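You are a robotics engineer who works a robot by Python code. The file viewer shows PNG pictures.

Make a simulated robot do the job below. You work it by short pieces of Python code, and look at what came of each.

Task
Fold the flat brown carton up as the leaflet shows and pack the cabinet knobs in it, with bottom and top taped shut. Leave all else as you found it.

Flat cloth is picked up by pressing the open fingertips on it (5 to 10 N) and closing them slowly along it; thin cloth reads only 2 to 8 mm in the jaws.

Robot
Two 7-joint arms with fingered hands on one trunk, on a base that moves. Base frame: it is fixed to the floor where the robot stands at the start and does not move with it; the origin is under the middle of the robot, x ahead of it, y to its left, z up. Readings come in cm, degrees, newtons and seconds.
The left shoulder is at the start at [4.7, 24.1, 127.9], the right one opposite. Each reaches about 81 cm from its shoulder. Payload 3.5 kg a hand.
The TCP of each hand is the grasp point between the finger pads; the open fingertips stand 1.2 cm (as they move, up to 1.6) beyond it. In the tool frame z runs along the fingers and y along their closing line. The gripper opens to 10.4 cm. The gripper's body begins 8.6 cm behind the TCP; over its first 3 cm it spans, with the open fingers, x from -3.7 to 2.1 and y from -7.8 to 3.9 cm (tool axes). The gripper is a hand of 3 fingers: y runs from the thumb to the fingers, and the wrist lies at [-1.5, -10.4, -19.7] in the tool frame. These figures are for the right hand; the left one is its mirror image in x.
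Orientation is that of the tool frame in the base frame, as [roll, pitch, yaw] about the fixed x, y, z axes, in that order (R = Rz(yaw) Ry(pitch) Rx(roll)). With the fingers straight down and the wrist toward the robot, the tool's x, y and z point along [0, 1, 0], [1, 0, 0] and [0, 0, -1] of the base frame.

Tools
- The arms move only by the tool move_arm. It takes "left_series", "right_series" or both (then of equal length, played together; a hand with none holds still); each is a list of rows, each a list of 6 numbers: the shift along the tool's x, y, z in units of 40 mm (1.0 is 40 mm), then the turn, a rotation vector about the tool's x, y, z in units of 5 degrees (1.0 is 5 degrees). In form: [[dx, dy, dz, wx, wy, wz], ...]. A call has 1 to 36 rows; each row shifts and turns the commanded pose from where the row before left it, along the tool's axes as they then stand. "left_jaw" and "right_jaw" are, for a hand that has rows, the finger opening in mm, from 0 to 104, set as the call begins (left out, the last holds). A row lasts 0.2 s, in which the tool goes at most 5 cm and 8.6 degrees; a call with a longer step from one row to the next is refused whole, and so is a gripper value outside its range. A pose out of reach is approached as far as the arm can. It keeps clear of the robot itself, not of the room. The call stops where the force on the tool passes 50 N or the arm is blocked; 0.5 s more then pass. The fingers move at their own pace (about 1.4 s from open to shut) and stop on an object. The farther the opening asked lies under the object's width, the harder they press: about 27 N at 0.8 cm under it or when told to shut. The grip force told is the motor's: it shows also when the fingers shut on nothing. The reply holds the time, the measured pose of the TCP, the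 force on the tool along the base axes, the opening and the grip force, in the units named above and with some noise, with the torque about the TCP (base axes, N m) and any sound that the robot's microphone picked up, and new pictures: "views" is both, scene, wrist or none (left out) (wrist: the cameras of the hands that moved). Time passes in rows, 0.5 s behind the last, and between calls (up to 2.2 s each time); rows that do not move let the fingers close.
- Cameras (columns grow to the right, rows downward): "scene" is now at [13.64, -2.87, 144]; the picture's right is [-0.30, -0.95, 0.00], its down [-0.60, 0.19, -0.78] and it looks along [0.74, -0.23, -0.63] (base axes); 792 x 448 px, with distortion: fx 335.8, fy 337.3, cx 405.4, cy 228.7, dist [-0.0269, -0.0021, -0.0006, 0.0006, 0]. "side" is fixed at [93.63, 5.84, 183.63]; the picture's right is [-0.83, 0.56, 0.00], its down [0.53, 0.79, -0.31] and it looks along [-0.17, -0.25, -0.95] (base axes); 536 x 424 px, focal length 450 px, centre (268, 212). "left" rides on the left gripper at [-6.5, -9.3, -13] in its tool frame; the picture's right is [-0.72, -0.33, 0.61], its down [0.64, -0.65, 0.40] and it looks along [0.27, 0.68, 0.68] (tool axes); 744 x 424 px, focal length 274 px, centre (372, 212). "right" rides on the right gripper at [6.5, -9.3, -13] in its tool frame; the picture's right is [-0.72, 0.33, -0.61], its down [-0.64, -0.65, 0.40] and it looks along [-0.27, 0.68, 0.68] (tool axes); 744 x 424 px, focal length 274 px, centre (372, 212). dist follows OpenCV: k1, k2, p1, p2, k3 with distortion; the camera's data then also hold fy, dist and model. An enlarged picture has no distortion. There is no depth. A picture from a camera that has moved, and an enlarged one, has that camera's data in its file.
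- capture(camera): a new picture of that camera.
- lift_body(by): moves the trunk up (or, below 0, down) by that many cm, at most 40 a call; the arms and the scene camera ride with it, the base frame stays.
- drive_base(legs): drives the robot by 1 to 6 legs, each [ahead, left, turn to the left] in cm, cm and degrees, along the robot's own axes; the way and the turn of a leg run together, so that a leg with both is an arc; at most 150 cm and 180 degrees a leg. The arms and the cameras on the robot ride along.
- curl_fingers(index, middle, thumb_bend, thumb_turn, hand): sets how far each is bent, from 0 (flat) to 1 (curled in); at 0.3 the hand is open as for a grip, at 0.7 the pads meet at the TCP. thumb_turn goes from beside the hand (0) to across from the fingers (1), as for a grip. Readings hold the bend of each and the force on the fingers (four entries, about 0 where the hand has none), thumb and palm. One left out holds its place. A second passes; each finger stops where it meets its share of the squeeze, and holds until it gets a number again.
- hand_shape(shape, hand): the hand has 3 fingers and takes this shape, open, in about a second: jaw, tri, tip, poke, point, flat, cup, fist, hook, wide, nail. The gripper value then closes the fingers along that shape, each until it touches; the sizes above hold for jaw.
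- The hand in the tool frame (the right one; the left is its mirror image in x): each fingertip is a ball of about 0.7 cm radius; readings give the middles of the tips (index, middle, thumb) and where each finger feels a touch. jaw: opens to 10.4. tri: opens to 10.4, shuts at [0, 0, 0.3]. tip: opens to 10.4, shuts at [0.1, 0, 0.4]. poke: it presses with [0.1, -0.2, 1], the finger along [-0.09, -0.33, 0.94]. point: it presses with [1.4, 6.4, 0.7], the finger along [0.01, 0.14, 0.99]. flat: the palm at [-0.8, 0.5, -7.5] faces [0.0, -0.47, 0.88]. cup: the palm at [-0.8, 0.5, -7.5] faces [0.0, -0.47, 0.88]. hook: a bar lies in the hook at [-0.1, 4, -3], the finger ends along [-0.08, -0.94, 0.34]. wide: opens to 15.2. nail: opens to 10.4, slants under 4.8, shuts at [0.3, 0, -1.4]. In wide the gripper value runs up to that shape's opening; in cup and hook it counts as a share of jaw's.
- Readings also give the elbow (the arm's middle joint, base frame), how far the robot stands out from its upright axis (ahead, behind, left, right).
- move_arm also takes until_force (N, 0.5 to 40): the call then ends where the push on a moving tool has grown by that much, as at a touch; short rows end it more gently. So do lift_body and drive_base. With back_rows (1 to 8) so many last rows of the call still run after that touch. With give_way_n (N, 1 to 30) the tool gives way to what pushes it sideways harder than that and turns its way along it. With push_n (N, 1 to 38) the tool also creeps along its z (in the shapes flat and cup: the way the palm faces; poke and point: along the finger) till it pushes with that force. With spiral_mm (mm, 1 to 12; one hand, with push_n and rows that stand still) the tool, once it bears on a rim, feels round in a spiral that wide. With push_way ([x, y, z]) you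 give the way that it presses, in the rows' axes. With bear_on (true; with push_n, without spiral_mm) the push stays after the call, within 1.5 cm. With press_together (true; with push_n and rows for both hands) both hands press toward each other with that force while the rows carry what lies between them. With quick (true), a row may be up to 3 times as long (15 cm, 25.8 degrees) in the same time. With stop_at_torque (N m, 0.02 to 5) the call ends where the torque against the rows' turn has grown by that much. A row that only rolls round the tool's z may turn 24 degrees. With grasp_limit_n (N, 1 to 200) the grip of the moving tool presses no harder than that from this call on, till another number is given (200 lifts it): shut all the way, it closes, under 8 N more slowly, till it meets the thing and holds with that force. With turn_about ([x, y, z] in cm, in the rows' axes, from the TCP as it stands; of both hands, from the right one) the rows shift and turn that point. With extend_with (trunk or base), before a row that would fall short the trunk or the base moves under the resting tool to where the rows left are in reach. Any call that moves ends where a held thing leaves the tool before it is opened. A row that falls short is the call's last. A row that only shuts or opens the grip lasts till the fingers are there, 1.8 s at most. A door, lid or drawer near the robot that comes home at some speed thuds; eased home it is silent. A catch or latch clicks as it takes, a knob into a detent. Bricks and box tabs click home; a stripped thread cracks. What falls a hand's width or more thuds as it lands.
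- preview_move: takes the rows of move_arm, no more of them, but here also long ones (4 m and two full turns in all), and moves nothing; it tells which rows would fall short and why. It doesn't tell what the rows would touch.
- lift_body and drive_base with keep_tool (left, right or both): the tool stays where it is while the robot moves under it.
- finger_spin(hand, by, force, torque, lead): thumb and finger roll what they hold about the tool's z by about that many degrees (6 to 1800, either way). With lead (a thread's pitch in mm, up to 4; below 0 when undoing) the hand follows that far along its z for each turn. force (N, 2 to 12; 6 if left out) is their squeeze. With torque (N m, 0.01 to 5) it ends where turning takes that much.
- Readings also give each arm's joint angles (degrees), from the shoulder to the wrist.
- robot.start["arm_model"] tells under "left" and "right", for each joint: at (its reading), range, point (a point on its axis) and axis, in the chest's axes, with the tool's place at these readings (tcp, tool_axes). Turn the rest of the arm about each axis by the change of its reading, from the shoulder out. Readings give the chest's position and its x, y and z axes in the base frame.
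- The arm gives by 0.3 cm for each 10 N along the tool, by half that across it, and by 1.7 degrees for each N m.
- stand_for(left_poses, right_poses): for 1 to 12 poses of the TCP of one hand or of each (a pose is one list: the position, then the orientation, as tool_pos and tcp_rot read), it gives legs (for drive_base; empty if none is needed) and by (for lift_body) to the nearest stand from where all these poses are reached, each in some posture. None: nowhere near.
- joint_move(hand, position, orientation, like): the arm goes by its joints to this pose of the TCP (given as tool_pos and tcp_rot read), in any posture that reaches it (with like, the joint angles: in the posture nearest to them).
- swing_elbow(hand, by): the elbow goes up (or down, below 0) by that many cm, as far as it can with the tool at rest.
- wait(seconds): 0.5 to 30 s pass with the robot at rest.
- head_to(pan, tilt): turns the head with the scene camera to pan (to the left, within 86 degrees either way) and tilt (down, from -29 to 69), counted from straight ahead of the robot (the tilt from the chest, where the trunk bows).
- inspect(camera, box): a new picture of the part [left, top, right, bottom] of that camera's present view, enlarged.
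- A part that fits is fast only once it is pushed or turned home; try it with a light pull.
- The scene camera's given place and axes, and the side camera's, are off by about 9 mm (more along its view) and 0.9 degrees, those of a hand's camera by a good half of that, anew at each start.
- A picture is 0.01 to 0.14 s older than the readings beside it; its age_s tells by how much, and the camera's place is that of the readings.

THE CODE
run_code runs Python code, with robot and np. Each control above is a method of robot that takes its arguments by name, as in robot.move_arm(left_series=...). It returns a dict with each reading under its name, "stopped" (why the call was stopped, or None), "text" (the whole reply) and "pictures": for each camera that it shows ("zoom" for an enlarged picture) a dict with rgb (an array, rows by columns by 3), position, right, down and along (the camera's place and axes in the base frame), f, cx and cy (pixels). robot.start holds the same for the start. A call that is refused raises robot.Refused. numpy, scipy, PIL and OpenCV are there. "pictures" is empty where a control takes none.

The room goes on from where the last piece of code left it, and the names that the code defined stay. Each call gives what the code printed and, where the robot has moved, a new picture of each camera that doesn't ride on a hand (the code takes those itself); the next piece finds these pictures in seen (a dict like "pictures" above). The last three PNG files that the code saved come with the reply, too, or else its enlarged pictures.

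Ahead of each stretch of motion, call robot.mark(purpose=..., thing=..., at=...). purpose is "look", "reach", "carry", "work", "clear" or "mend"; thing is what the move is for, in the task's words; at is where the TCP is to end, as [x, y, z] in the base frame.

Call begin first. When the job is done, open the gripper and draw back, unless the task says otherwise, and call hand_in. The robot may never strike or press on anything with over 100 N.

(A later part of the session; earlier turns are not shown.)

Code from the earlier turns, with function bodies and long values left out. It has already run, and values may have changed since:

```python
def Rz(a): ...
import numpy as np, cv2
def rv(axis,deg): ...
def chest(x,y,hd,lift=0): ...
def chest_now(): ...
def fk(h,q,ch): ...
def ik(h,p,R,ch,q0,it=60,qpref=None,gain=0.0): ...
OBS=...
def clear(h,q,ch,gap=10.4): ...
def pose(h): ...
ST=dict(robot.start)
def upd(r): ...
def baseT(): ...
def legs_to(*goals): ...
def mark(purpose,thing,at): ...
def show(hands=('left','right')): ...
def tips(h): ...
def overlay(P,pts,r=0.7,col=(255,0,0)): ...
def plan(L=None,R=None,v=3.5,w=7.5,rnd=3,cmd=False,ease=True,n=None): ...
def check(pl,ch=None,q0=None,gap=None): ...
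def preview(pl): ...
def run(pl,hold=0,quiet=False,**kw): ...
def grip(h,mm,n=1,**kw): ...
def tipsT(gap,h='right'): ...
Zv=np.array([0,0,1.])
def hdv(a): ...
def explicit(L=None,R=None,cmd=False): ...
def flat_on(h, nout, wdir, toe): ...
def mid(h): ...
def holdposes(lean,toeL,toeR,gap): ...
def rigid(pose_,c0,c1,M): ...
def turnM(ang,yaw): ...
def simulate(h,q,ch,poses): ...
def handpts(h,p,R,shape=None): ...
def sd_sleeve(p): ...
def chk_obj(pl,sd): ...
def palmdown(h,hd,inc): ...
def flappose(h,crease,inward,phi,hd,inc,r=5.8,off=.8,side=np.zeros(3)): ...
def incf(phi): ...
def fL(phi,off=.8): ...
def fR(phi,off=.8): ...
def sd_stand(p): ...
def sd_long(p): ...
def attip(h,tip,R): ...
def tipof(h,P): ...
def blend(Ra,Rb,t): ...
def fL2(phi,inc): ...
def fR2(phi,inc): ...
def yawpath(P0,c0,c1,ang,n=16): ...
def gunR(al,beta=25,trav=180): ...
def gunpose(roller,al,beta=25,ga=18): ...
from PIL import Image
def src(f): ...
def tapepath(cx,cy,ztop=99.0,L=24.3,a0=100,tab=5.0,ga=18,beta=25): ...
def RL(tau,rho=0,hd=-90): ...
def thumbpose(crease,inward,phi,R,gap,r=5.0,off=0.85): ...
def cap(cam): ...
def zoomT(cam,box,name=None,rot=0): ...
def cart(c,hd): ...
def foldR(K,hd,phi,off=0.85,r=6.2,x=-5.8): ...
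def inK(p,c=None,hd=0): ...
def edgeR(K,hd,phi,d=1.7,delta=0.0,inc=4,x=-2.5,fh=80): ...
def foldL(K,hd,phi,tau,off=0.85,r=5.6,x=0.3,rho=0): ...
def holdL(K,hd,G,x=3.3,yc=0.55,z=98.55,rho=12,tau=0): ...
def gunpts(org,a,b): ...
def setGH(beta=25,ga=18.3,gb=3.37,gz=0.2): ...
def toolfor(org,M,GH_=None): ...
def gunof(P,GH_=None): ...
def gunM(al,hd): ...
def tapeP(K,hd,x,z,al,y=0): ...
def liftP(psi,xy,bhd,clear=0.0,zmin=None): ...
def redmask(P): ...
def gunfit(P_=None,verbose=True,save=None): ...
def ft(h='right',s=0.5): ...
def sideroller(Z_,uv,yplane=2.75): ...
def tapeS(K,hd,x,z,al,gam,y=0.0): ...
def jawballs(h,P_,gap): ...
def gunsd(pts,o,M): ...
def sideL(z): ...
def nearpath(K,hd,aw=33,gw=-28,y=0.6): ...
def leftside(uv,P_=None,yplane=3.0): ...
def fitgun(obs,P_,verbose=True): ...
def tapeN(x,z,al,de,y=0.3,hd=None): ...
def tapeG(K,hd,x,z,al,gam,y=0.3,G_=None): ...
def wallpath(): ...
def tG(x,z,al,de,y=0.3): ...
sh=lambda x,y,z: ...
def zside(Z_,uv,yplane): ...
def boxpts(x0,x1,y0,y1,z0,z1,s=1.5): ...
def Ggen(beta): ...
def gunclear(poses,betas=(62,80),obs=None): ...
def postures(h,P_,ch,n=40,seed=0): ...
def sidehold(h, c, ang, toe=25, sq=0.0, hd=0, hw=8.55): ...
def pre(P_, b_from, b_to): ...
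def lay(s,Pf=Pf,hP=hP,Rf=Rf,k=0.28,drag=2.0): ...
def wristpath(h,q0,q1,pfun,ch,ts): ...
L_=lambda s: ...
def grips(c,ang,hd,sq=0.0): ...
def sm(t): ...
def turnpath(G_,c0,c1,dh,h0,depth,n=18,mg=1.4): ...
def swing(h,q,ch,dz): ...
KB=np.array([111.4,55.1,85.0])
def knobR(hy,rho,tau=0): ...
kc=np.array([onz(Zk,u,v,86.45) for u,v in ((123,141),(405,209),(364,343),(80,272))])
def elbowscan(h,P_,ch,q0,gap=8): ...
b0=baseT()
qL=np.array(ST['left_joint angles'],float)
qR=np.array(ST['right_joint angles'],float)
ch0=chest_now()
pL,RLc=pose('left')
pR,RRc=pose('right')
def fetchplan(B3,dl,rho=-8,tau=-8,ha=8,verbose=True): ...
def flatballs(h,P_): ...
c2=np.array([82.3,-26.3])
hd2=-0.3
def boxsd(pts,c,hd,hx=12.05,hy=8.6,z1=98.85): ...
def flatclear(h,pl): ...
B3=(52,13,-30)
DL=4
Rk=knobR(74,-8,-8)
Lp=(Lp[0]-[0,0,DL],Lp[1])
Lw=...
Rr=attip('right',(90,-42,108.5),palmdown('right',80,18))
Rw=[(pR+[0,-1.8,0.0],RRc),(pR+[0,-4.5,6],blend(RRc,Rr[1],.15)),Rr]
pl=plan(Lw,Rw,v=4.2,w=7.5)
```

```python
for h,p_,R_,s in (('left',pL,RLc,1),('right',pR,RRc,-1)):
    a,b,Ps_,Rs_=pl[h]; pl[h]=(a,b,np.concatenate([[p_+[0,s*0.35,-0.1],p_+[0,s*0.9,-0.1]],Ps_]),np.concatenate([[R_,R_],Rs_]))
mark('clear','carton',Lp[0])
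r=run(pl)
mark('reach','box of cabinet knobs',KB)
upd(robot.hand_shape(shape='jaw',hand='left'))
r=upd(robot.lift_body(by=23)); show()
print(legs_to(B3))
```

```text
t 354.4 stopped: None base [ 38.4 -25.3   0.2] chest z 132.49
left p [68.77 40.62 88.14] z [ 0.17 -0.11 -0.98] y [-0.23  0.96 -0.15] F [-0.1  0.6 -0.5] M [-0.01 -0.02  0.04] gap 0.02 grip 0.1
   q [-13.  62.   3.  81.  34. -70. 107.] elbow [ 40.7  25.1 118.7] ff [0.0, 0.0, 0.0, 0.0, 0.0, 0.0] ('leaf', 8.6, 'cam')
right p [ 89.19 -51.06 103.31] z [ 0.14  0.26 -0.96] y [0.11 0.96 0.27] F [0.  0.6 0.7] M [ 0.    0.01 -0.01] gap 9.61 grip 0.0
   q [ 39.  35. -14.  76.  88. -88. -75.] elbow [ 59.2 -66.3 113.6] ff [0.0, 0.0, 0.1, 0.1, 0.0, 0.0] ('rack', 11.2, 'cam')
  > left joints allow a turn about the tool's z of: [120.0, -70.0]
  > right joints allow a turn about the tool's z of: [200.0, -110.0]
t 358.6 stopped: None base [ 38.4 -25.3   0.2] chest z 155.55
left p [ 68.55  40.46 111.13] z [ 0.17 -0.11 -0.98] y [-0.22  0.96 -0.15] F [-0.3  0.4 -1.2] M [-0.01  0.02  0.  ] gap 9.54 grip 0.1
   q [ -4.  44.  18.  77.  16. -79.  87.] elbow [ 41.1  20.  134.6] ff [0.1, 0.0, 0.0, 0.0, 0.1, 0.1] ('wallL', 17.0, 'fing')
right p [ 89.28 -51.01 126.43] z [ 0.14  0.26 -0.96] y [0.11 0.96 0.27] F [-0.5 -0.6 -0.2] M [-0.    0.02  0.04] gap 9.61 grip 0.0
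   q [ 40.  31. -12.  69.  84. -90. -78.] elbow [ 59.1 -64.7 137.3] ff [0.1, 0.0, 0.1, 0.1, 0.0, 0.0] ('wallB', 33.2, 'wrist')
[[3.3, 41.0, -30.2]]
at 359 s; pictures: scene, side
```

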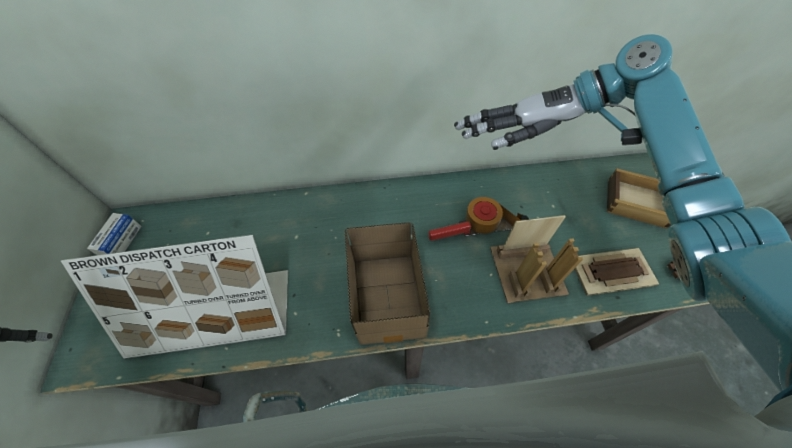

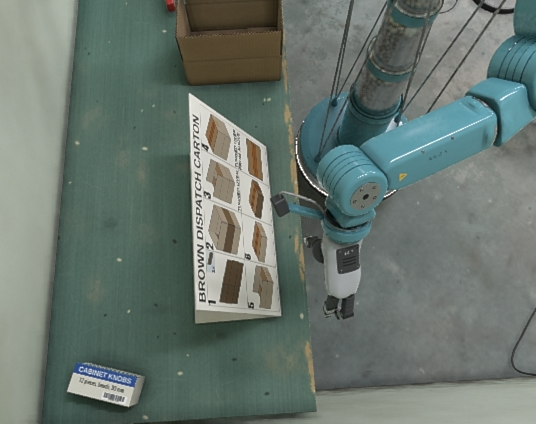

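```python
r=upd(robot.drive_base(legs=legs_to((52,11.8,-30)))); show()
print(clear('left',np.array(ST['left_joint angles'],float),chest_now(),10.4))
Pl=cap('left'); overlay(Pl,kc,0.3).save('a.png')
print(ST['chest axes'],ST['stands out'])
```

```text
t 363.6 stopped: None base [ 51.7  11.5 -30.2] chest z 155.51
left p [111.81  53.03 111.23] z [ 0.09 -0.18 -0.98] y [ 0.29  0.94 -0.15] F [-1.3  0.8 -0.8] M [-0.02 -0.    0.02] gap 9.54 grip 0.0
   q [ -5.  44.  18.  78.  16. -79.  87.] elbow [ 77.7  49.1 134.4] ff [0.0, 0.0, 0.1, 0.0, 0.0, 0.1] ('wallL', 4.5, 'fing')
right p [ 83.   -36.49 126.48] z [ 0.25  0.15 -0.96] y [0.58 0.77 0.27] F [ 0.5 -0.8  0. ] M [-0.03 -0.01 -0.02] gap 9.61 grip 0.0
   q [ 40.  31. -12.  69.  84. -90. -78.] elbow [ 50.4 -32.9 137.5] ff [0.0, 0.0, 0.1, 0.0, 0.0, 0.1] ('rack', 39.4, 'palm')
{'table': (31.9, 'fing'), 'leaf': (20.4, 'thumb'), 'wallL': (4.3, 'fing'), 'wallB': (9.4, 'cam'), 'rack': (104.0, 'upper')}
[[0.4883, -0.8727, -0.0024], [0.8727, 0.4883, -0.0008], [0.0018, -0.0017, 1.0]] [53.7, 24.0, 73.9, 46.6]
at 364 s; pictures: scene, side, a.png
```

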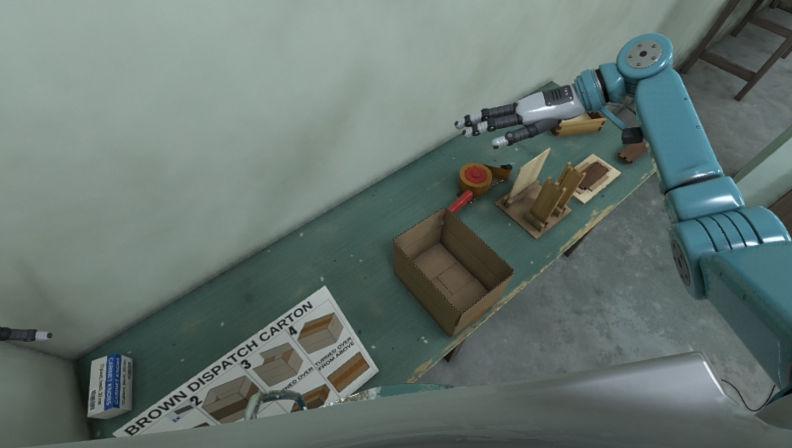

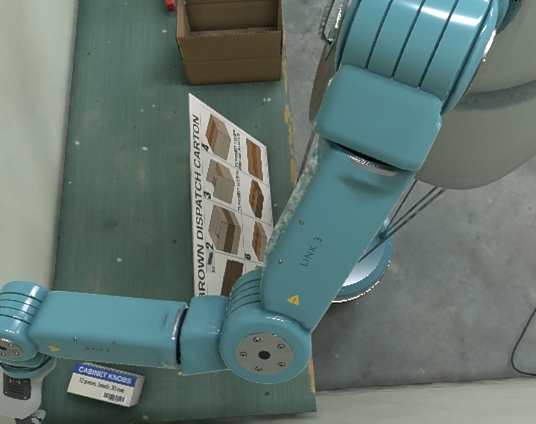

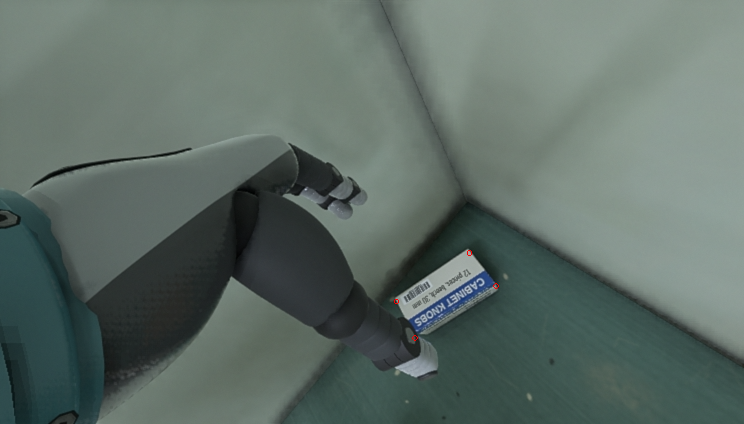

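```python
def chest2(b,z):
    tilt=np.interp(z,[115,124,128.17,132.5,143,155.5],[9,5.8,4.3,3.0,0.9,0.1]); R=Rz(np.radians(b[2]))@rv([0,1,0],tilt)
    return (np.array([b[0],b[1],0])+hdv(b[2])*(tilt*0.64)+Zv*z,R)
print(chest_now()[0],chest2(baseT(),155.5)[0])
KB=np.array([111.45,55.1,84.9]); qL=np.array(ST['left_joint angles'],float); pL,RLc=pose('left')
for dz in (11,13,15,17):
    ch=chest2(baseT(),155.5-dz); q,e=ik('left',pL-[0,0,dz],RLc,ch,qL)
    for up in (0,3,6):
        q1=q.copy()
        z0=fk('left',q,ch)[2][3][2]
        while fk('left',q1,ch)[2][3][2]<z0+up-0.01:
            q1[2]-=1.5; q1,e=ik('left',pL-[0,0,dz],RLc,ch,q1)
        cw=clear('left',q1,ch,8)['wallL']
        q2,inf=simulate('left',q1,ch,[(pL-[0,0,dz]+(KB-pL+[0,0,dz])*t,Rk) for t in np.linspace(0,1,8)])
        cl=clear('left',q2,ch,8); print(dz,up,np.round(q2),np.round(fk('left',q2,ch)[2][3]),inf['err'],cl['leaf'],cl['wallL'],cw)
```

```text
[ 52.15  11.37 155.51] [ 51.79  11.44 155.5 ]
11 0 [ 21.  37.   6.  21.   6. -39.  85.] [ 85.  41. 123.] 0.01 (4.2, 'fore') (2.8, 'fing') (4.9, 'fing')
11 3 [ 21.  39.  -5.  21.  14. -38.  88.] [ 85.  42. 123.] 0.01 (4.3, 'fore') (2.8, 'fing') (4.9, 'fing')
11 6 [ 21.  41. -15.  21.  21. -38.  91.] [ 85.  42. 123.] 0.01 (4.5, 'fore') (2.8, 'fing') (4.9, 'fing')
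13 0 [ 11.  38.   9.  38.   8. -48.  86.] [ 82.  44. 120.] 0.01 (2.2, 'fore') (2.9, 'fing') (4.9, 'fing')
13 3 [ 11.  42.  -3.  38.  16. -48.  91.] [ 82.  45. 121.] 0.01 (2.8, 'fore') (2.9, 'fing') (4.9, 'fing')
13 6 [ 11.  45. -12.  38.  22. -47.  96.] [ 82.  46. 122.] 0.01 (3.3, 'fore') (2.9, 'fing') (4.9, 'fing')
15 0 [  6.  39.  11.  48.  10. -55.  86.] [ 80.  45. 118.] 0.01 (1.2, 'fore') (2.8, 'fing') (4.9, 'fing')
15 3 [  6.  44.  -0.  48.  17. -53.  93.] [ 81.  47. 119.] 0.01 (2.1, 'fore') (2.8, 'fing') (4.9, 'fing')
15 6 [  6.  48. -10.  48.  23. -52.  98.] [ 81.  48. 120.] 0.01 (2.9, 'fore') (2.8, 'fing') (4.9, 'fing')
17 0 [  2.  40.  13.  56.  11. -59.  87.] [ 79.  46. 116.] 0.01 (0.5, 'fore') (2.8, 'fing') (4.9, 'fing')
17 3 [  1.  46.   2.  56.  19. -58.  94.] [ 80.  48. 118.] 0.01 (1.7, 'fore') (2.8, 'fing') (4.9, 'fing')
17 6 [  2.  51.  -7.  56.  25. -56.  99.] [ 81.  49. 119.] 0.01 (2.7, 'fore') (2.8, 'fing') (4.9, 'fing')
at 364 s; pictures: none, as the robot has not moved
```

```python
r=upd(robot.lift_body(by=-11.8)); show()
pL,RLc=pose('left')
pl=plan([(KB+[0,0,6],Rk),(KB,Rk)],None,v=2.4,w=5); check(pl,gap=7.8); preview(pl)
q2,inf=simulate('left',np.array(ST['left_joint angles'],float),chest_now(),list(zip(*pl['left'][2:]))); print(clear('left',q2,chest_now(),7.8))
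Pl=cap('left'); overlay(Pl,kc,0.2).save('a.png')
```

```text
t 367.8 stopped: None base [ 51.7  11.5 -30.2] chest z 143.7
left p [111.89  52.99  99.5 ] z [ 0.09 -0.18 -0.98] y [ 0.29  0.94 -0.15] F [-0.   0.2 -0.4] M [ 0.01 -0.02  0.04] gap 9.54 grip 0.0
   q [  4.  30.  34.  79.  -0. -81.  71.] elbow [ 77.8  43.5 118.5] ff [0.1, 0.0, 0.0, 0.0, 0.0, 0.0] ('wallL', 4.6, 'fing')
right p [ 82.87 -36.56 114.82] z [ 0.25  0.15 -0.96] y [0.58 0.77 0.27] F [ 0.5 -0.5  0.2] M [-0.02 -0.02 -0.01] gap 9.61 grip 0.0
   q [ 40.  31. -10.  71.  84. -91. -77.] elbow [ 50.4 -32.9 125. ] ff [0.1, 0.0, 0.1, 0.0, 0.1, 0.1] ('rack', 29.1, 'palm')
left 8 rows; ik err 0.01 worst ('leaf', 2.5, 'fore', 6) q [ 16.  32.  28.  32.  -8. -44.  77.] elbow [ 82.8  41.  120.3]
every row is in reach
left fingertips at the last pose, as now bent (base frame): [[128.5, -5.5, 83.8], [127.3, -4.3, 83.5], [119.4, -13.0, 85.6]]
{'table': (6.0, 'fing'), 'leaf': (2.6, 'fore'), 'wallL': (2.9, 'fing'), 'wallB': (9.8, 'cam'), 'rack': (97.6, 'upper')}
at 368 s; pictures: scene, side, a.png
```

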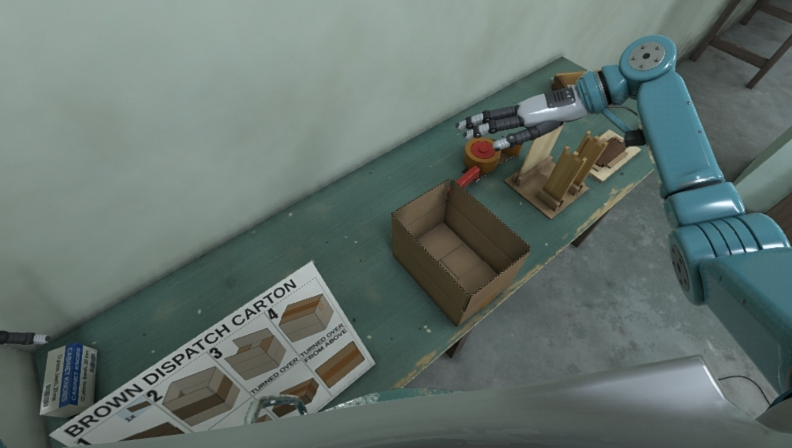

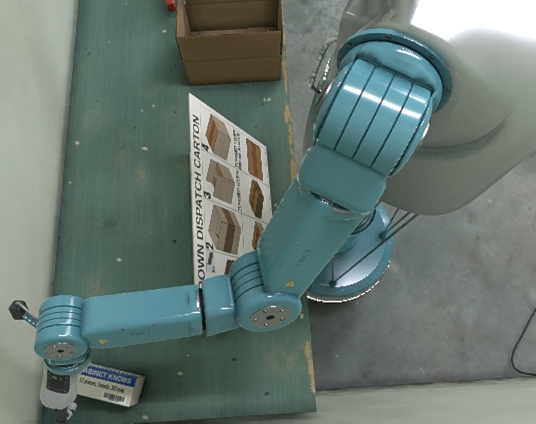

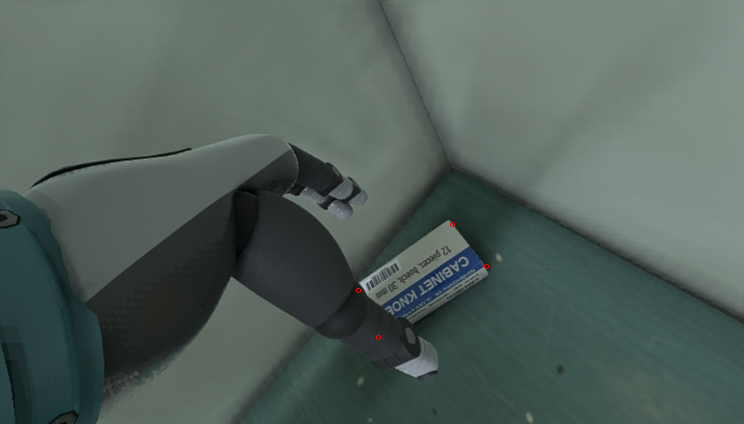

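```python
Rk=knobR(74,-6,-9); KB=np.array([111.45,55.25,84.95])
pl=plan([(KB+[0,0,6],Rk),(KB,Rk)],None,v=2.2,w=5)
r=run(pl,left_jaw=80)
print(clear('left',np.array(ST['left_joint angles'],float),chest_now(),7.8)); print([inK(t,kc.mean(0)[:2],-16) for t in tips('left')])
Pl=cap('left'); overlay(Pl,kc,0.2).save('a.png'); zoomT('side',[20,250,320,424],'b.png');
```

```text
t 372.2 stopped: None base [ 51.7  11.5 -30.2] chest z 143.69
left p [111.19  55.33  84.82] z [ 0.06 -0.18 -0.98] y [ 0.29  0.94 -0.16] F [-0.5  0.4 -0.5] M [-0.01  0.    0.03] gap 7.98 grip 0.0
   q [ 19.  33.  28.  28.  -8. -45.  75.] elbow [ 83.5  41.1 120.8] ff [0.0, 0.0, 0.0, 0.0, 0.1, 0.1] ('wallL', 2.7, 'fing')
  > left joints allow a turn about the tool's z of: [40.0, 0.0]
{'table': (5.9, 'fing'), 'leaf': (3.4, 'fore'), 'wallL': (2.8, 'fing'), 'wallB': (9.4, 'cam'), 'rack': (97.6, 'upper')}
[[0.4, 4.5, 83.8], [-1.4, 4.7, 83.6], [-0.3, -4.6, 85.2]]
at 372 s; pictures: scene, side, a.png, b.png
```

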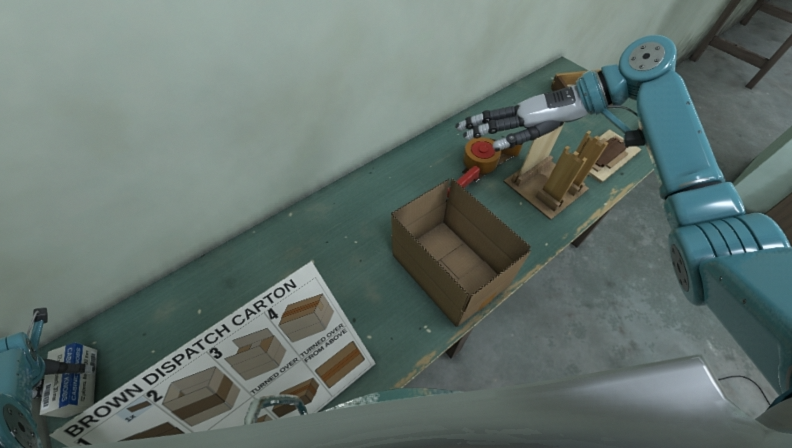

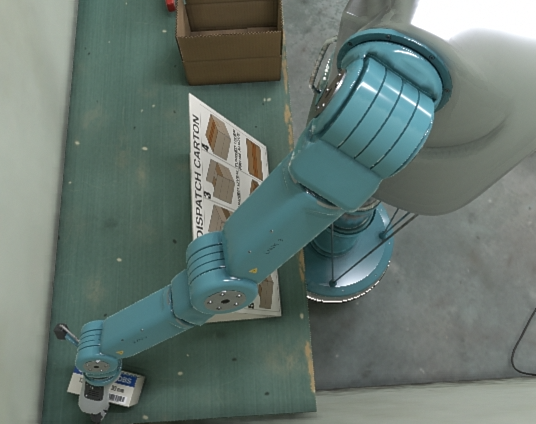

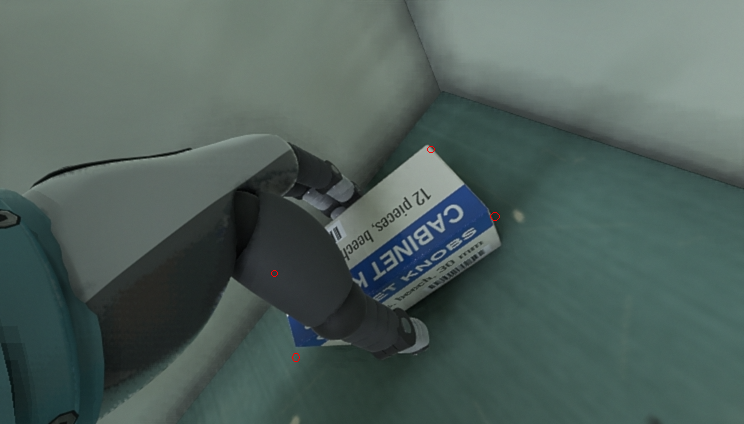

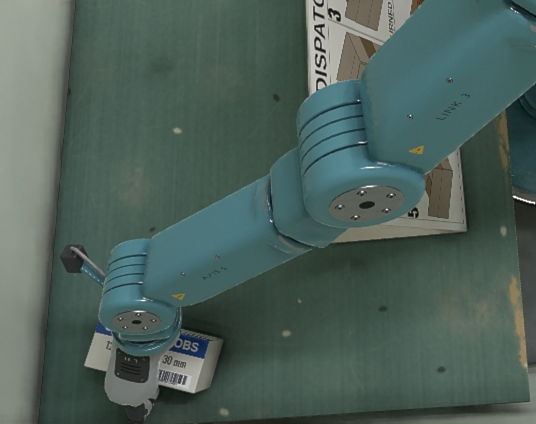

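```python
r=grip('left',0,1,grasp_limit_n=15); show(('left',))
pL,RLc=pose('left'); b3=baseT(); B2=(36.5,-26.3,0); qL=np.array(ST['left_joint angles'],float)
BOXh=(RLc.T@(np.array([111.45,55.3,83.25])-pL), RLc.T@np.stack([hdv(-16),hdv(74),Zv],1))
BOXP=np.array([[a*6.4,b*2.75,c*3.2] for a in (-1,-.5,0,.5,1) for b in (-1,1) for c in (-1,1)])
def boxat(P_): return P_[0]+P_[1]@BOXh[0]+BOXP@(P_[1]@BOXh[1]).T
Le=pre((np.array([82.3,-26.3,114.]),knobR(0,-6,4)),b3,B2); print(np.round(Le[0],1))
Lw=[(pL+[0,-0.3,5],RLc),(np.array([110,51,100.]),knobR(70,-8,-5)),(np.array([107,36,112.]),knobR(45,-10,4)),(np.array([101,12,116.]),knobR(5,-8,6)),Le]
pl=plan(Lw,None,v=4.0,w=7.5); check(pl); preview(pl)
print(simulate('left',qL,chest_now(),list(zip(*pl['left'][2:]))))
print([round(float(min(OBS['leaf'](x) for x in boxat(P_))),1) for P_ in zip(*pl['left'][2:])])
```

```text
t 374.5 stopped: None base [ 51.7  11.5 -30.2] chest z 143.69
left p [111.17  55.38  84.81] z [ 0.05 -0.17 -0.98] y [ 0.29  0.95 -0.15] F [-0.4  0.3  0.2] M [ 0.04 -0.01 -0.01] gap 5.15 grip 14.8
   q [ 18.  33.  28.  28.  -8. -45.  75.] elbow [ 83.5  41.2 121.3] ff [8.7, 4.7, 0.1, 0.1, 13.1, 0.0] ('leaf', 3.4, 'fore')
  > left joints allow a turn about the tool's z of: [40.0, 0.0]
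  > left_touch: [[-0.62, 3.07, 0.46], [1.04, 3.06, 0.5], [0.03, -2.51, 0.22]]
[ 91.3 -11.6 114. ]
left 23 rows; ik err 0.0 worst ('leaf', 3.1, 'fore', 0) q [ 29.  -1. -42. 108.  -6. -95.  44.] elbow [ 79.   20.9 118. ]
every row is in reach
left fingertips at the last pose, as now bent (base frame): [[74.3, -59.9, 114.4], [75.7, -59.0, 114.3], [71.5, -53.9, 114.0]]
(array([ 28.58,  -0.57, -42.15, 107.83,  -6.06, -95.13,  44.34]), {'step': 17, 'margin': 8, 'err': 0.0, 'min6': 53, 'worst': ('wallL', 2.0, 'fing')})
[14.5, 14.9, 15.6, 15.9, 13.6, 11.9, 11.0, 10.8, 11.2, 10.7, 10.2, 9.8, 9.5, 9.3, 9.2, 9.0, 8.2, 6.8, 5.6, 5.0, 4.9, 6.6, 8.1]
at 375 s; pictures: scene, side
```

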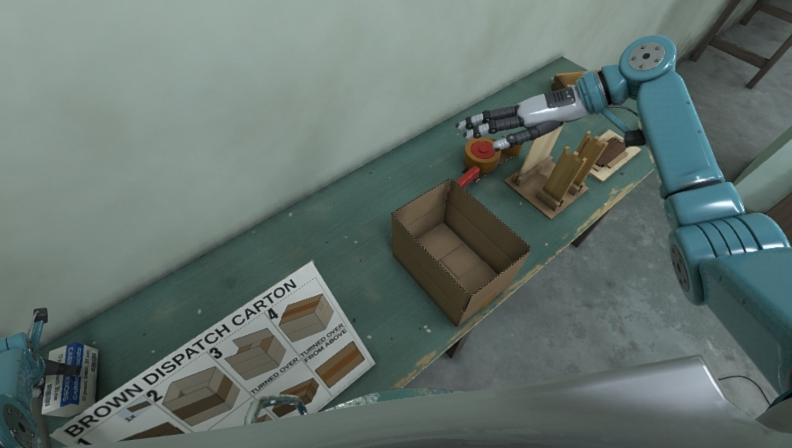

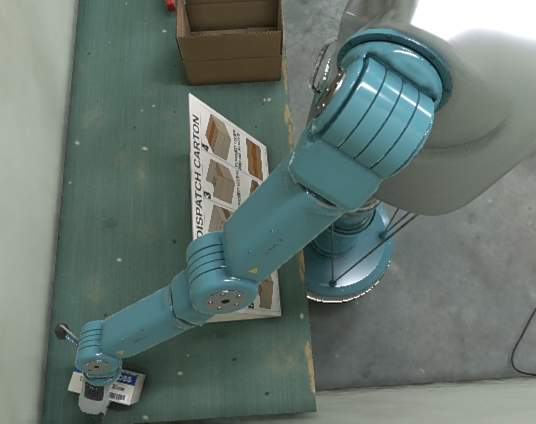

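```python
mark('carry','box of cabinet knobs',(82.3,-26.3,85.3))
r=run(pl)
if r['stopped'] is None and ST['left_finger_gap']>4.5:
    r=upd(robot.drive_base(legs=legs_to(B2))); show()
Pl=cap('left'); overlay(Pl,boxat(pose('left')),0.12).save('a.png')
```

```text
t 379.7 stopped: None base [ 51.7  11.5 -30.2] chest z 143.75
left p [ 91.67 -11.64 114.54] z [ 0.01 -0.13 -0.99] y [ 0.86 -0.5   0.07] F [-0.3 -0.2 -1.4] M [ 0.02  0.01 -0.04] gap 5.1 grip 15.0
   q [ 37.   6. -50. 108.   3. -96.  55.] elbow [ 83.8  22.2 120.2] ff [8.4, 4.4, 0.0, 0.0, 13.2, 0.0] ('leaf', 9.5, 'upper')
  > left joints allow a turn about the tool's z of: [220.0, -40.0]
  > left_touch: [[-0.6, 3.12, 0.55], [1.1, 3.08, 0.45], [-0.19, -2.52, 0.27]]
t 382.6 stopped: None base [ 36.8 -27.3   0.1] chest z 143.79
left p [ 82.38 -26.83 114.52] z [ 0.07 -0.1  -0.99] y [1.   0.01 0.07] F [-0.4  0.6 -1.8] M [0. 0. 0.] gap 5.09 grip 14.4
   q [ 36.   6. -50. 108.   3. -96.  55.] elbow [ 58.1  -1.7 120.5] ff [8.3, 5.0, 0.1, 0.0, 13.6, 0.0] ('leaf', 28.7, 'fing')
right p [ 87.68 -52.72 114.6 ] z [ 0.14  0.26 -0.96] y [0.11 0.96 0.27] F [ 0.3  1.1 -0.1] M [ 0.05 -0.02  0.  ] gap 9.61 grip 0.1
   q [ 40.  31. -11.  71.  84. -91. -77.] elbow [ 58.1 -65.8 124.9] ff [0.0, 0.1, 0.1, 0.0, 0.0, 0.0] ('rack', 22.5, 'palm')
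  > left_touch: [[-0.59, 3.12, 0.51], [1.16, 3.08, 0.46], [0.05, -2.52, 0.17]]
at 383 s; pictures: scene, side, a.png
```

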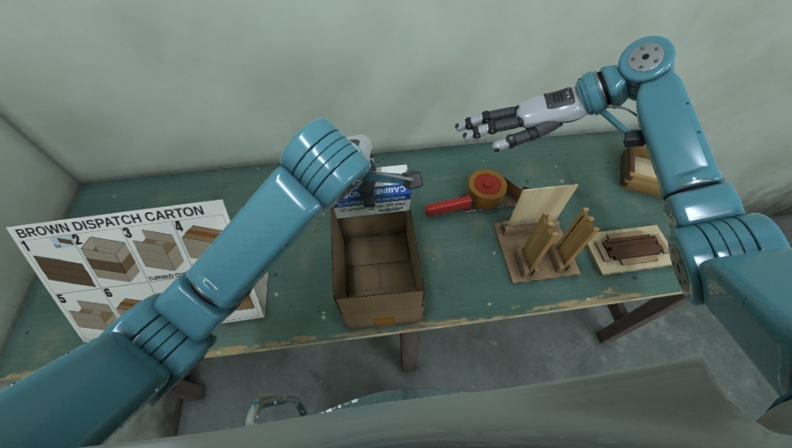

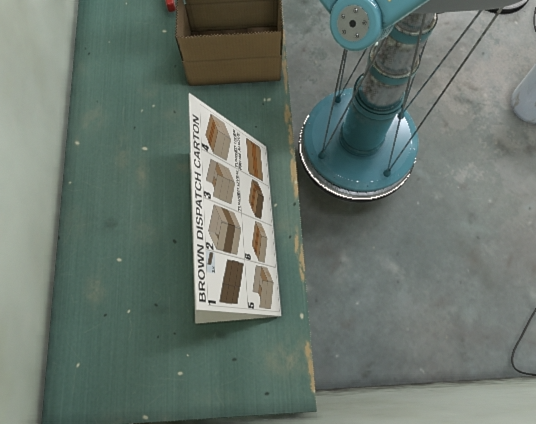

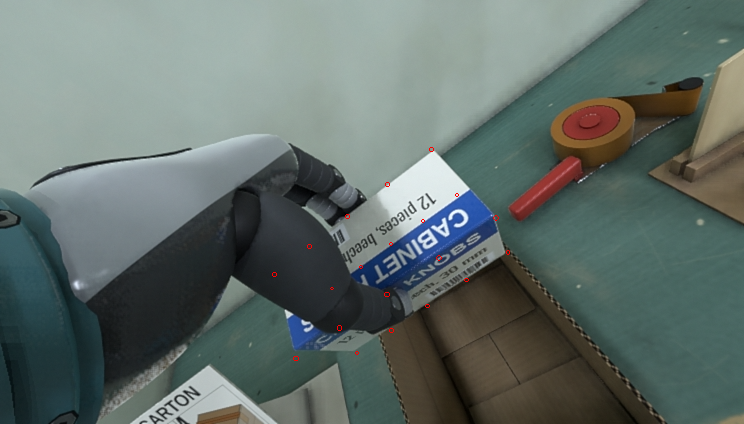

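```python
K2=cart(c2,hd2)
rim=np.array([K2(x,y,98.8) for x,y in ((12.05,8.55),(12.05,-8.55),(-12.05,-8.55),(-12.05,8.55))]+[K2(-12.05,y,80.05) for y in (-8.55,8.55)])
Zc=zoomT('scene',[290,150,470,340]); overlay(Zc,rim,0.15).save('a.png'); overlay(Pl,rim,0.2).save('b.png')
b=boxat(pose('left')); bk=np.array([inK(x,c2,hd2) for x in b]); print(bk.min(0),bk.max(0))
ch=chest2(baseT(),124.3)
for h in ('left','right'):
    p,R=pose(h); q,e=ik(h,p-[0,0,19.5],R,ch,np.array(ST[h+'_joint angles'],float)); print(h,np.round(q),clear(h,q,ch,5.5))
```

```text
[ -3.2  -7.3 109.2] [  4.1   5.7 116.8]
left [  38.    7.  -51.  115.   -0. -100.   56.] {'table': (15.6, 'upper'), 'leaf': (17.1, 'upper'), 'wallL': (61.3, 'upper'), 'wallB': (38.1, 'fing'), 'rack': (29.1, 'cam')}
right [ 37.  33.  -8.  81.  85. -91. -73.] {'table': (20.1, 'palm'), 'leaf': (52.3, 'palm'), 'wallL': (110.8, 'upper'), 'wallB': (34.7, 'wrist'), 'rack': (3.1, 'cam')}
at 383 s; pictures: a.png, b.png
```

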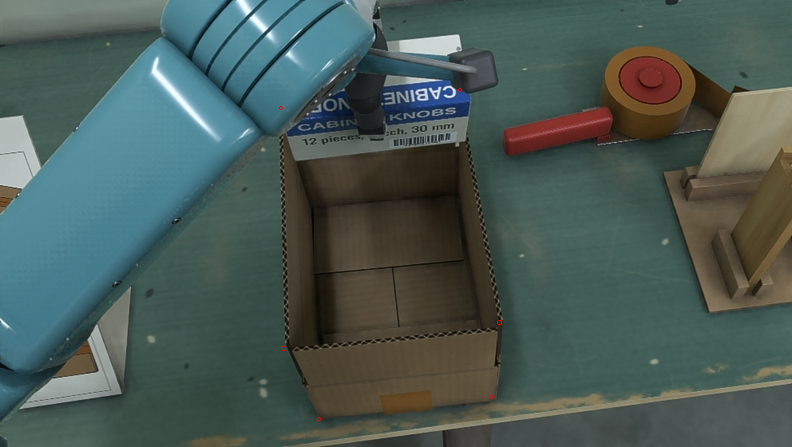

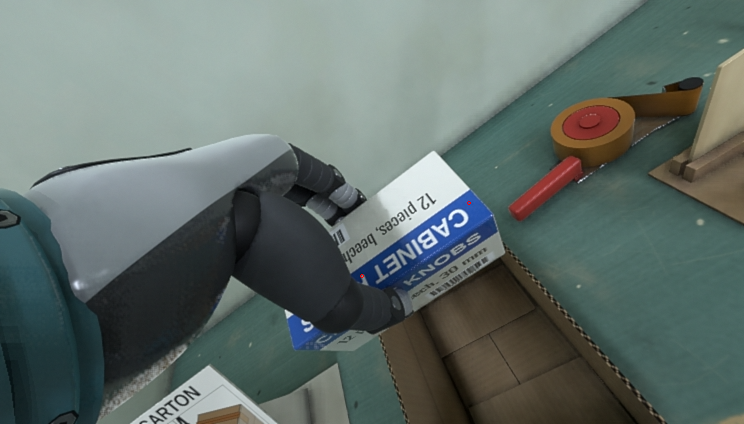

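```python
r=upd(robot.lift_body(by=-19.3)); show()
pL,RLc=pose('left'); bk=np.array([inK(x,c2,hd2) for x in boxat(pose('left'))]); print(bk.min(0),bk.max(0))
Mb=np.stack([hdv(hd2-90),hdv(hd2),Zv],1); Rp=Mb@BOXh[1].T; Pp=(K2(0,0,80.4+3.2)-Rp@BOXh[0],Rp); print(np.round(Pp[0],2),np.round(Rp,2))
def shellsd(pts,c=None,hd=None):
    c=c2 if c is None else c; hd=hd2 if hd is None else hd
    d=pts[:,:2]-c; x=np.abs(d@hdv(hd)[:2]); y=np.abs(d@hdv(hd+90)[:2]); dz=np.maximum(pts[:,2]-98.8,0)
    a=np.hypot(np.hypot(np.abs(x-11.9),np.maximum(y-8.5,0)),dz); b=np.hypot(np.hypot(np.abs(y-8.4),np.maximum(x-12,0)),dz); return np.minimum(a,b)-0.2
cc,rr=jawballs('left',Pp,7.5); print(np.round(shellsd(cc)-rr,1))
Pl=cap('left'); overlay(Pl,np.r_[rim,boxat(pose('left'))],0.12).save('a.png')
```

```text
t 385.6 stopped: None base [ 36.7 -27.3   0.1] chest z 124.32
left p [ 82.39 -26.75  95.29] z [ 0.07 -0.11 -0.99] y [1.   0.02 0.07] F [-0.7 -0.  -3.1] M [0.03 0.02 0.  ] gap 5.09 grip 14.9
   q [ 26.  -6. -38. 114. -14. -98.  37.] elbow [54.5 -7.6 97.2] ff [8.5, 4.8, 0.0, 0.1, 13.7, 0.0] ('table', 16.2, 'upper')
right p [ 87.72 -52.59  95.4 ] z [ 0.14  0.25 -0.96] y [0.11 0.96 0.27] F [-0.5  0.7 -0.4] M [ 0.02 -0.02 -0.03] gap 9.61 grip 0.0
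   q [ 38.  34.  -8.  81.  86. -90. -73.] elbow [ 58.2 -67.5 104.4] ff [0.0, 0.0, 0.1, 0.0, 0.0, 0.1] ('rack', 3.3, 'cam')
  > left_touch: [[-0.63, 3.15, 0.44], [1.09, 3.11, 0.48], [-0.03, -2.58, 0.18]]
[-3.2 -7.3 90. ] [ 4.1  5.8 97.6]
[ 82.3  -26.01  85.16] [[ 0.01  0.99 -0.15]
 [ 0.99 -0.02 -0.1 ]
 [-0.1  -0.15 -0.98]]
[6.6 5.3 4.6 5.6 6.3 5.9 5.3 4.6 4.7 4.2 6.4 5.7 5.6 4.7 3.2 2.2 2.  3.2 1.4 4.5]
at 386 s; pictures: scene, side, a.png
```

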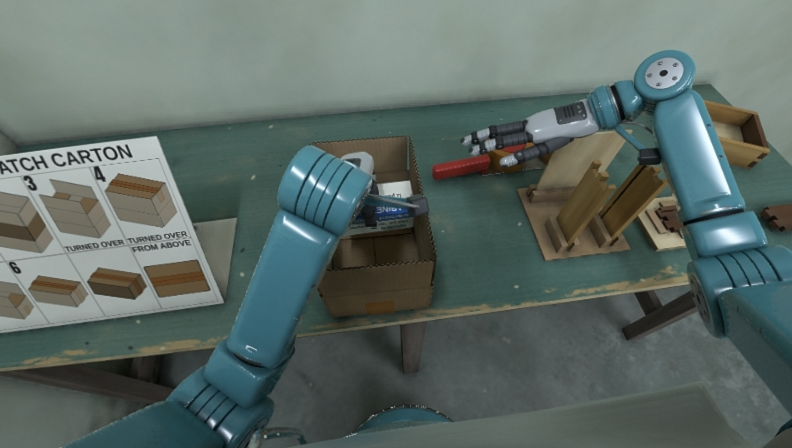

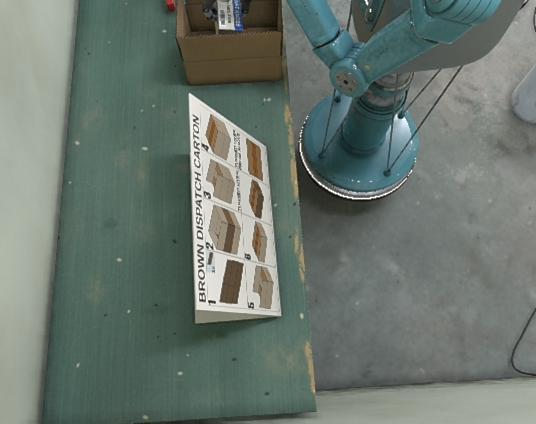

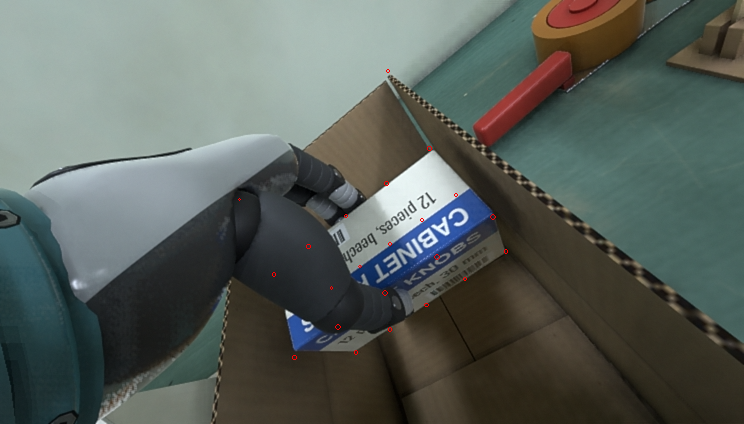

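```python
def armpts(h,q,ch):
    pts=fk(h,q,ch)[2]; e,w=pts[3],pts[5]; return np.array([e+(w-e)*t for t in np.linspace(0,1,12)])
def raise_elbow(h,q,ch,dz):
    p,R,pts,_=fk(h,q,ch); z0=pts[3][2]; q=q.copy()
    for k in range(300):
        if fk(h,q,ch)[2][3][2]>=z0+dz-0.01: break
        q[2]-=1.5; q,e=ik(h,p,R,ch,q)
    return q
ch=chest_now(); qL=np.array(ST['left_joint angles'],float)
pl=plan([(Pp[0]+[0,0,4],Pp[1]),(Pp[0]+[0,0,0.8],Pp[1])],None,v=2.0,w=4.5)
for up in (0,4,8,11):
    q=raise_elbow('left',qL,ch,up); q2,inf=simulate('left',q,ch,list(zip(*pl['left'][2:]))+[Pp])
    print(up,np.round(q2),np.round(fk('left',q2,ch)[2][3]),np.round(fk('left',q2,ch)[2][5]),inf,'forearm axis to flaps',round(float(shellsd(armpts('left',q2,ch)).min()),1))
```

```text
0 [ 23.  -5. -34.  99.  -5. -89.  35.] [54. -7. 96.] [ 75. -22. 106.] {'step': 4, 'margin': 17, 'err': 0.0, 'min6': 89, 'worst': ('table', 6.1, 'fing')} forearm axis to flaps 4.5
4 [ 38.  10. -54.  99.  12. -88.  57.] [ 60.   0. 100.] [ 75. -22. 106.] {'step': 4, 'margin': 16, 'err': 0.0, 'min6': 88, 'worst': ('table', 6.1, 'fing')} forearm axis to flaps 5.5
8 [ 48.  16. -67.  99.  21. -84.  69.] [ 63.   3. 103.] [ 75. -22. 106.] {'step': 4, 'margin': 18, 'err': 0.0, 'min6': 84, 'worst': ('table', 6.1, 'fing')} forearm axis to flaps 6.4
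11 [ 55.  18. -76.  99.  27. -81.  76.] [ 65.   4. 106.] [ 75. -22. 106.] {'step': 4, 'margin': 21, 'err': 0.0, 'min6': 81, 'worst': ('table', 6.1, 'fing')} forearm axis to flaps 6.9
at 386 s; pictures: none, as the robot has not moved
```

```python
upd(robot.swing_elbow(hand='left',by=8))
pl=plan([(Pp[0]+[0,-0.15,4.5],Pp[1]),(Pp[0]+[0,-0.15,1.2],Pp[1])],None,v=2.0,w=4.5)
r=run(pl)
if r['stopped'] is None:
    p,R=pose('left'); r=run(explicit([(p+(Pp[0]+[0,-0.15,-0.6]-p)*t,Pp[1]) for t in (.25,.5,.75,1)],None),until_force=2.5)
bk=np.array([inK(x,c2,hd2) for x in boxat(pose('left'))]); print(bk.min(0),bk.max(0))
Image.fromarray(cap('left')['rgb']).save('a.png')
```

```text
t 388.4 stopped: None base [ 36.7 -27.3   0.1] chest z 124.34
left p [ 82.47 -26.01  86.2 ] z [-0.15 -0.1  -0.98] y [ 0.99 -0.02 -0.15] F [ 0.  -0.7 -2.3] M [0.01 0.04 0.01] gap 5.09 grip 14.9
   q [ 49.  16. -67.  99.  22. -86.  69.] elbow [ 63.4   2.7 103.5] ff [8.5, 4.9, 0.0, 0.0, 13.5, 0.1] ('table', 7.3, 'fing')
  > left joints allow a turn about the tool's z of: [130.0, -110.0]
  > left_touch: [[-0.67, 3.11, 0.51], [1.06, 3.1, 0.38], [0.04, -2.52, 0.18]]
t 389.7 stopped: stopped in row 4 (left hand): the force on the tool changed by as much as was asked; the commanded pose now lies on the row's line, as far along as the tool got base [ 36.7 -27.3   0.1] chest z 124.33
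left p [ 82.25 -26.11  85.43] z [-0.15 -0.1  -0.98] y [ 0.99 -0.02 -0.15] F [ 0.1  0.2 -0.7] M [-0.01 -0.04  0.02] gap 5.09 grip 14.8
   q [ 48.  16. -68.  98.  21. -84.  69.] elbow [ 63.2   2.5 103.2] ff [8.8, 4.6, 0.0, 0.0, 13.4, 0.0] ('table', 6.4, 'fing')
  > left joints allow a turn about the tool's z of: [130.0, -110.0]
  > stopped in row 4 (left hand): the force on the tool changed by as much as was asked; the commanded pose now lies on the row's line, as far along as the tool got
  > left_touch: [[-0.56, 3.07, 0.42], [1.05, 3.14, 0.39], [0.0, -2.51, 0.23]]
[-2.8 -6.5 80.7] [ 2.7  6.3 87.1]
at 390 s; pictures: scene, side, a.png
```

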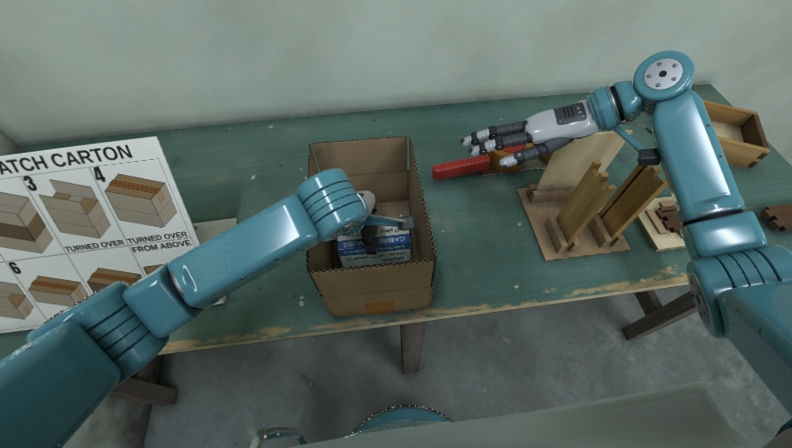

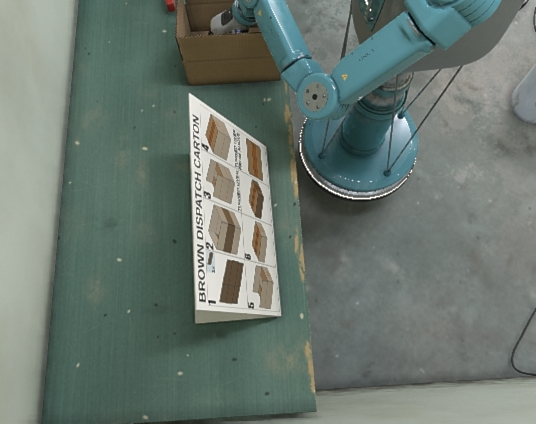

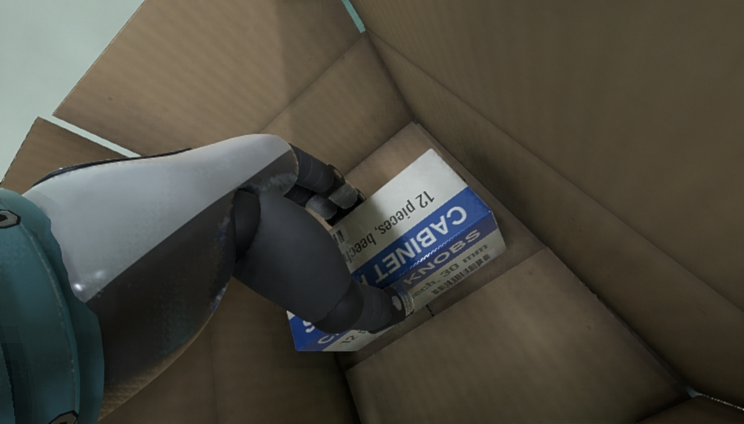

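```python
c2=np.array([82.3,-26.45]); K2=cart(c2,hd2); ZS=90.0; ZL=90.3
def shortpose(h,phi,gapoff=0.0,r=6.2):
    s=1 if h=='right' else -1; t=np.radians(phi); inward=-s*hdv(hd2); cr=K2(s*11.85,0.3*s,ZS)
    e=inward*np.sin(t)+Zv*np.cos(t); no=-inward*np.cos(t)+Zv*np.sin(t)
    if h=='right': R=RL(np.interp(phi,[0,70,135],[10,0,-17]),np.interp(phi,[0,60,135],[9,0,-4]),hd2+88)
    else: R=RL(np.interp(phi,[0,60,135],[30,12,-8]),-5,hd2-5)
    T=tipsT(0,h)@R.T; k=np.argmin(T@no); w=np.exp(-(T@no-(T@no).min())/0.4); tm=(T*w[:,None]).sum(0)/w.sum()
    p=cr+r*e+(0.88+gapoff)*no-T[k]@no*no-tm@e*e
    return p,R
print(np.round(shortpose('right',0)[1][:,2],2))
def flapsd(pts,s,phi):
    t=np.radians(phi); inward=-s*hdv(hd2); cr=K2(s*11.85,0,ZS); e=inward*np.sin(t)+Zv*np.cos(t); no=-inward*np.cos(t)+Zv*np.sin(t); d=pts-cr
    return np.sqrt((d@no)**2+np.maximum(np.maximum(d@e-8.6,-d@e),0)**2+np.maximum(np.abs(d@hdv(hd2+90))-8.2,0)**2)-0.17
def longsd(pts):
    d=pts[:,:2]-c2; x=np.abs(d@hdv(hd2)[:2]); y=np.abs(d@hdv(hd2+90)[:2]); return np.hypot(np.hypot(np.abs(y-8.4),np.maximum(x-12,0)),np.maximum(pts[:,2]-98.8,0))-0.2
for phi in (0,25,50,75,100,120,135):
    o=[]
    B={h:jawballs(h,shortpose(h,phi),0) for h in ('left','right')}
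    for h,s in (('left',-1),('right',1)):
        c,rr=B[h]; f=flapsd(c,s,phi)-rr; l=longsd(c)-rr
        o.append((inK(shortpose(h,phi)[0],c2,hd2),'flap',round(f.min(),1),int(f.argmin()),'long',round(l.min(),1),int(l.argmin())))
    dd=np.linalg.norm(B['left'][0][:,None]-B['right'][0][None],axis=2)-B['left'][1][:,None]-B['right'][1][None]
    print(phi,o,'hands',round(dd.min(),1))
```

```text
[-0.15  0.18 -0.97]
0 [([-13.7, -0.3, 96.2], 'flap', np.float64(-0.3), 6, 'long', np.float64(6.1), 6), ([13.4, 0.3, 96.4], 'flap', np.float64(-0.2), 0, 'long', np.float64(3.6), 12)] hands 21.8
25 [([-11.0, -0.3, 96.2], 'flap', np.float64(-0.0), 5, 'long', np.float64(6.1), 6), ([10.6, 0.3, 96.3], 'flap', np.float64(-0.1), 0, 'long', np.float64(3.5), 12)] hands 15.6
50 [([-8.5, -0.3, 95.0], 'flap', np.float64(0.0), 5, 'long', np.float64(5.8), 14), ([8.1, 0.3, 95.1], 'flap', np.float64(-0.1), 0, 'long', np.float64(3.5), 12)] hands 10.4
75 [([-6.7, -0.3, 93.0], 'flap', np.float64(0.0), 5, 'long', np.float64(4.9), 14), ([6.2, 0.3, 93.0], 'flap', np.float64(-0.0), 0, 'long', np.float64(2.7), 13)] hands 6.5
100 [([-5.7, -0.3, 90.2], 'flap', np.float64(-0.2), 10, 'long', np.float64(3.9), 15), ([5.1, 0.3, 90.4], 'flap', np.float64(0.0), 5, 'long', np.float64(2.7), 13)] hands 4.6
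120 [([-5.7, -0.3, 88.1], 'flap', np.float64(-0.2), 10, 'long', np.float64(3.0), 18), ([5.1, 0.3, 88.3], 'flap', np.float64(-0.1), 5, 'long', np.float64(2.2), 4)] hands 3.7
135 [([-6.3, -0.3, 86.6], 'flap', np.float64(-0.2), 10, 'long', np.float64(2.2), 18), ([5.8, 0.3, 86.9], 'flap', np.float64(-0.1), 5, 'long', np.float64(1.6), 4)] hands 3.3
at 390 s; pictures: none, as the robot has not moved
```

```python
_sp=shortpose
pL,RLc=pose('left'); pR,RRc=pose('right')
L0=shortpose('left',0,1.0); R0=shortpose('right',0,1.0)
Lw=[(pL+[0.3,0,7],RLc),(pL+[-0.5,0,14.5],blend(RLc,L0[1],.2)),(np.array([75,-26.6,103.]),blend(RLc,L0[1],.6))]
Rw=[(pR+[1,2,4],RRc),(np.array([92,-43,103.]),blend(RRc,R0[1],.4))]
pl=plan(Lw,Rw,v=3.0,w=6)
for h in pl:
    a,b,Ps_,Rs_=pl[h]; pl[h]=(a,b,np.concatenate([[a]*2,Ps_]),np.concatenate([[b]*2,Rs_]))
check(pl,gap=7.6); print([round(float((shellsd(c)-r_).min()),1) for c,r_ in (jawballs('left',P_,7.6) for P_ in zip(*pl['left'][2:]))], flatclear('right',pl))
mark('clear','box of cabinet knobs',Lw[-1][0])
r=run(pl,left_jaw=76)
zoomT('scene',[280,120,480,330],'a.png'); Image.fromarray(cap('left')['rgb']).save('b.png')
```

```text
left 11 rows; ik err 0.0 worst ('table', 6.5, 'fing', 0) q [  66.   17.  -79.  137.   15. -114.   88.] elbow [ 68.2   3.  109.9]
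right 11 rows; ik err 0.01 worst ('rack', 3.4, 'cam', 0) q [ 58.  22. -20.  71.  81. -95. -59.] elbow [ 66.6 -61.5 109.2]
[1.5, 1.5, 2.2, 3.3, 4.3, 4.8, 5.3, 4.8, 3.0, 1.7, 1.7] [7.3, 7.3, 7.1, 6.9, 6.8, 6.6, 6.4, 6.4, 6.8, 7.4, 7.7]
t 394.0 stopped: None base [ 36.7 -27.3   0.1] chest z 124.5
left p [ 74.85 -26.54 102.93] z [ 0.24 -0.11 -0.96] y [ 0.97 -0.06  0.25] F [0.4 0.3 0.3] M [-0.04 -0.01  0.02] gap 7.79 grip 0.0
   q [  58.   15.  -73.  136.    8. -115.   79.] elbow [ 66.2   2.3 106.7] ff [0.0, 0.0, 0.0, 0.0, 0.0, 0.0] ('leaf', 15.0, 'upper')
right p [ 92.09 -43.3  102.89] z [ 0.03  0.23 -0.97] y [0.08 0.97 0.23] F [-1.   0.8 -0.3] M [0.   0.   0.05] gap 9.61 grip 0.2
   q [ 58.  22. -20.  71.  81. -95. -60.] elbow [ 66.3 -61.6 109.4] ff [0.0, 0.1, 0.1, 0.1, 0.0, 0.0] ('rack', 9.5, 'fore')
  > left joints allow a turn about the tool's z of: [280.0, 0.0]
  > right joints allow a turn about the tool's z of: [120.0, -50.0]
at 394 s; pictures: scene, side, a.png, b.png
```

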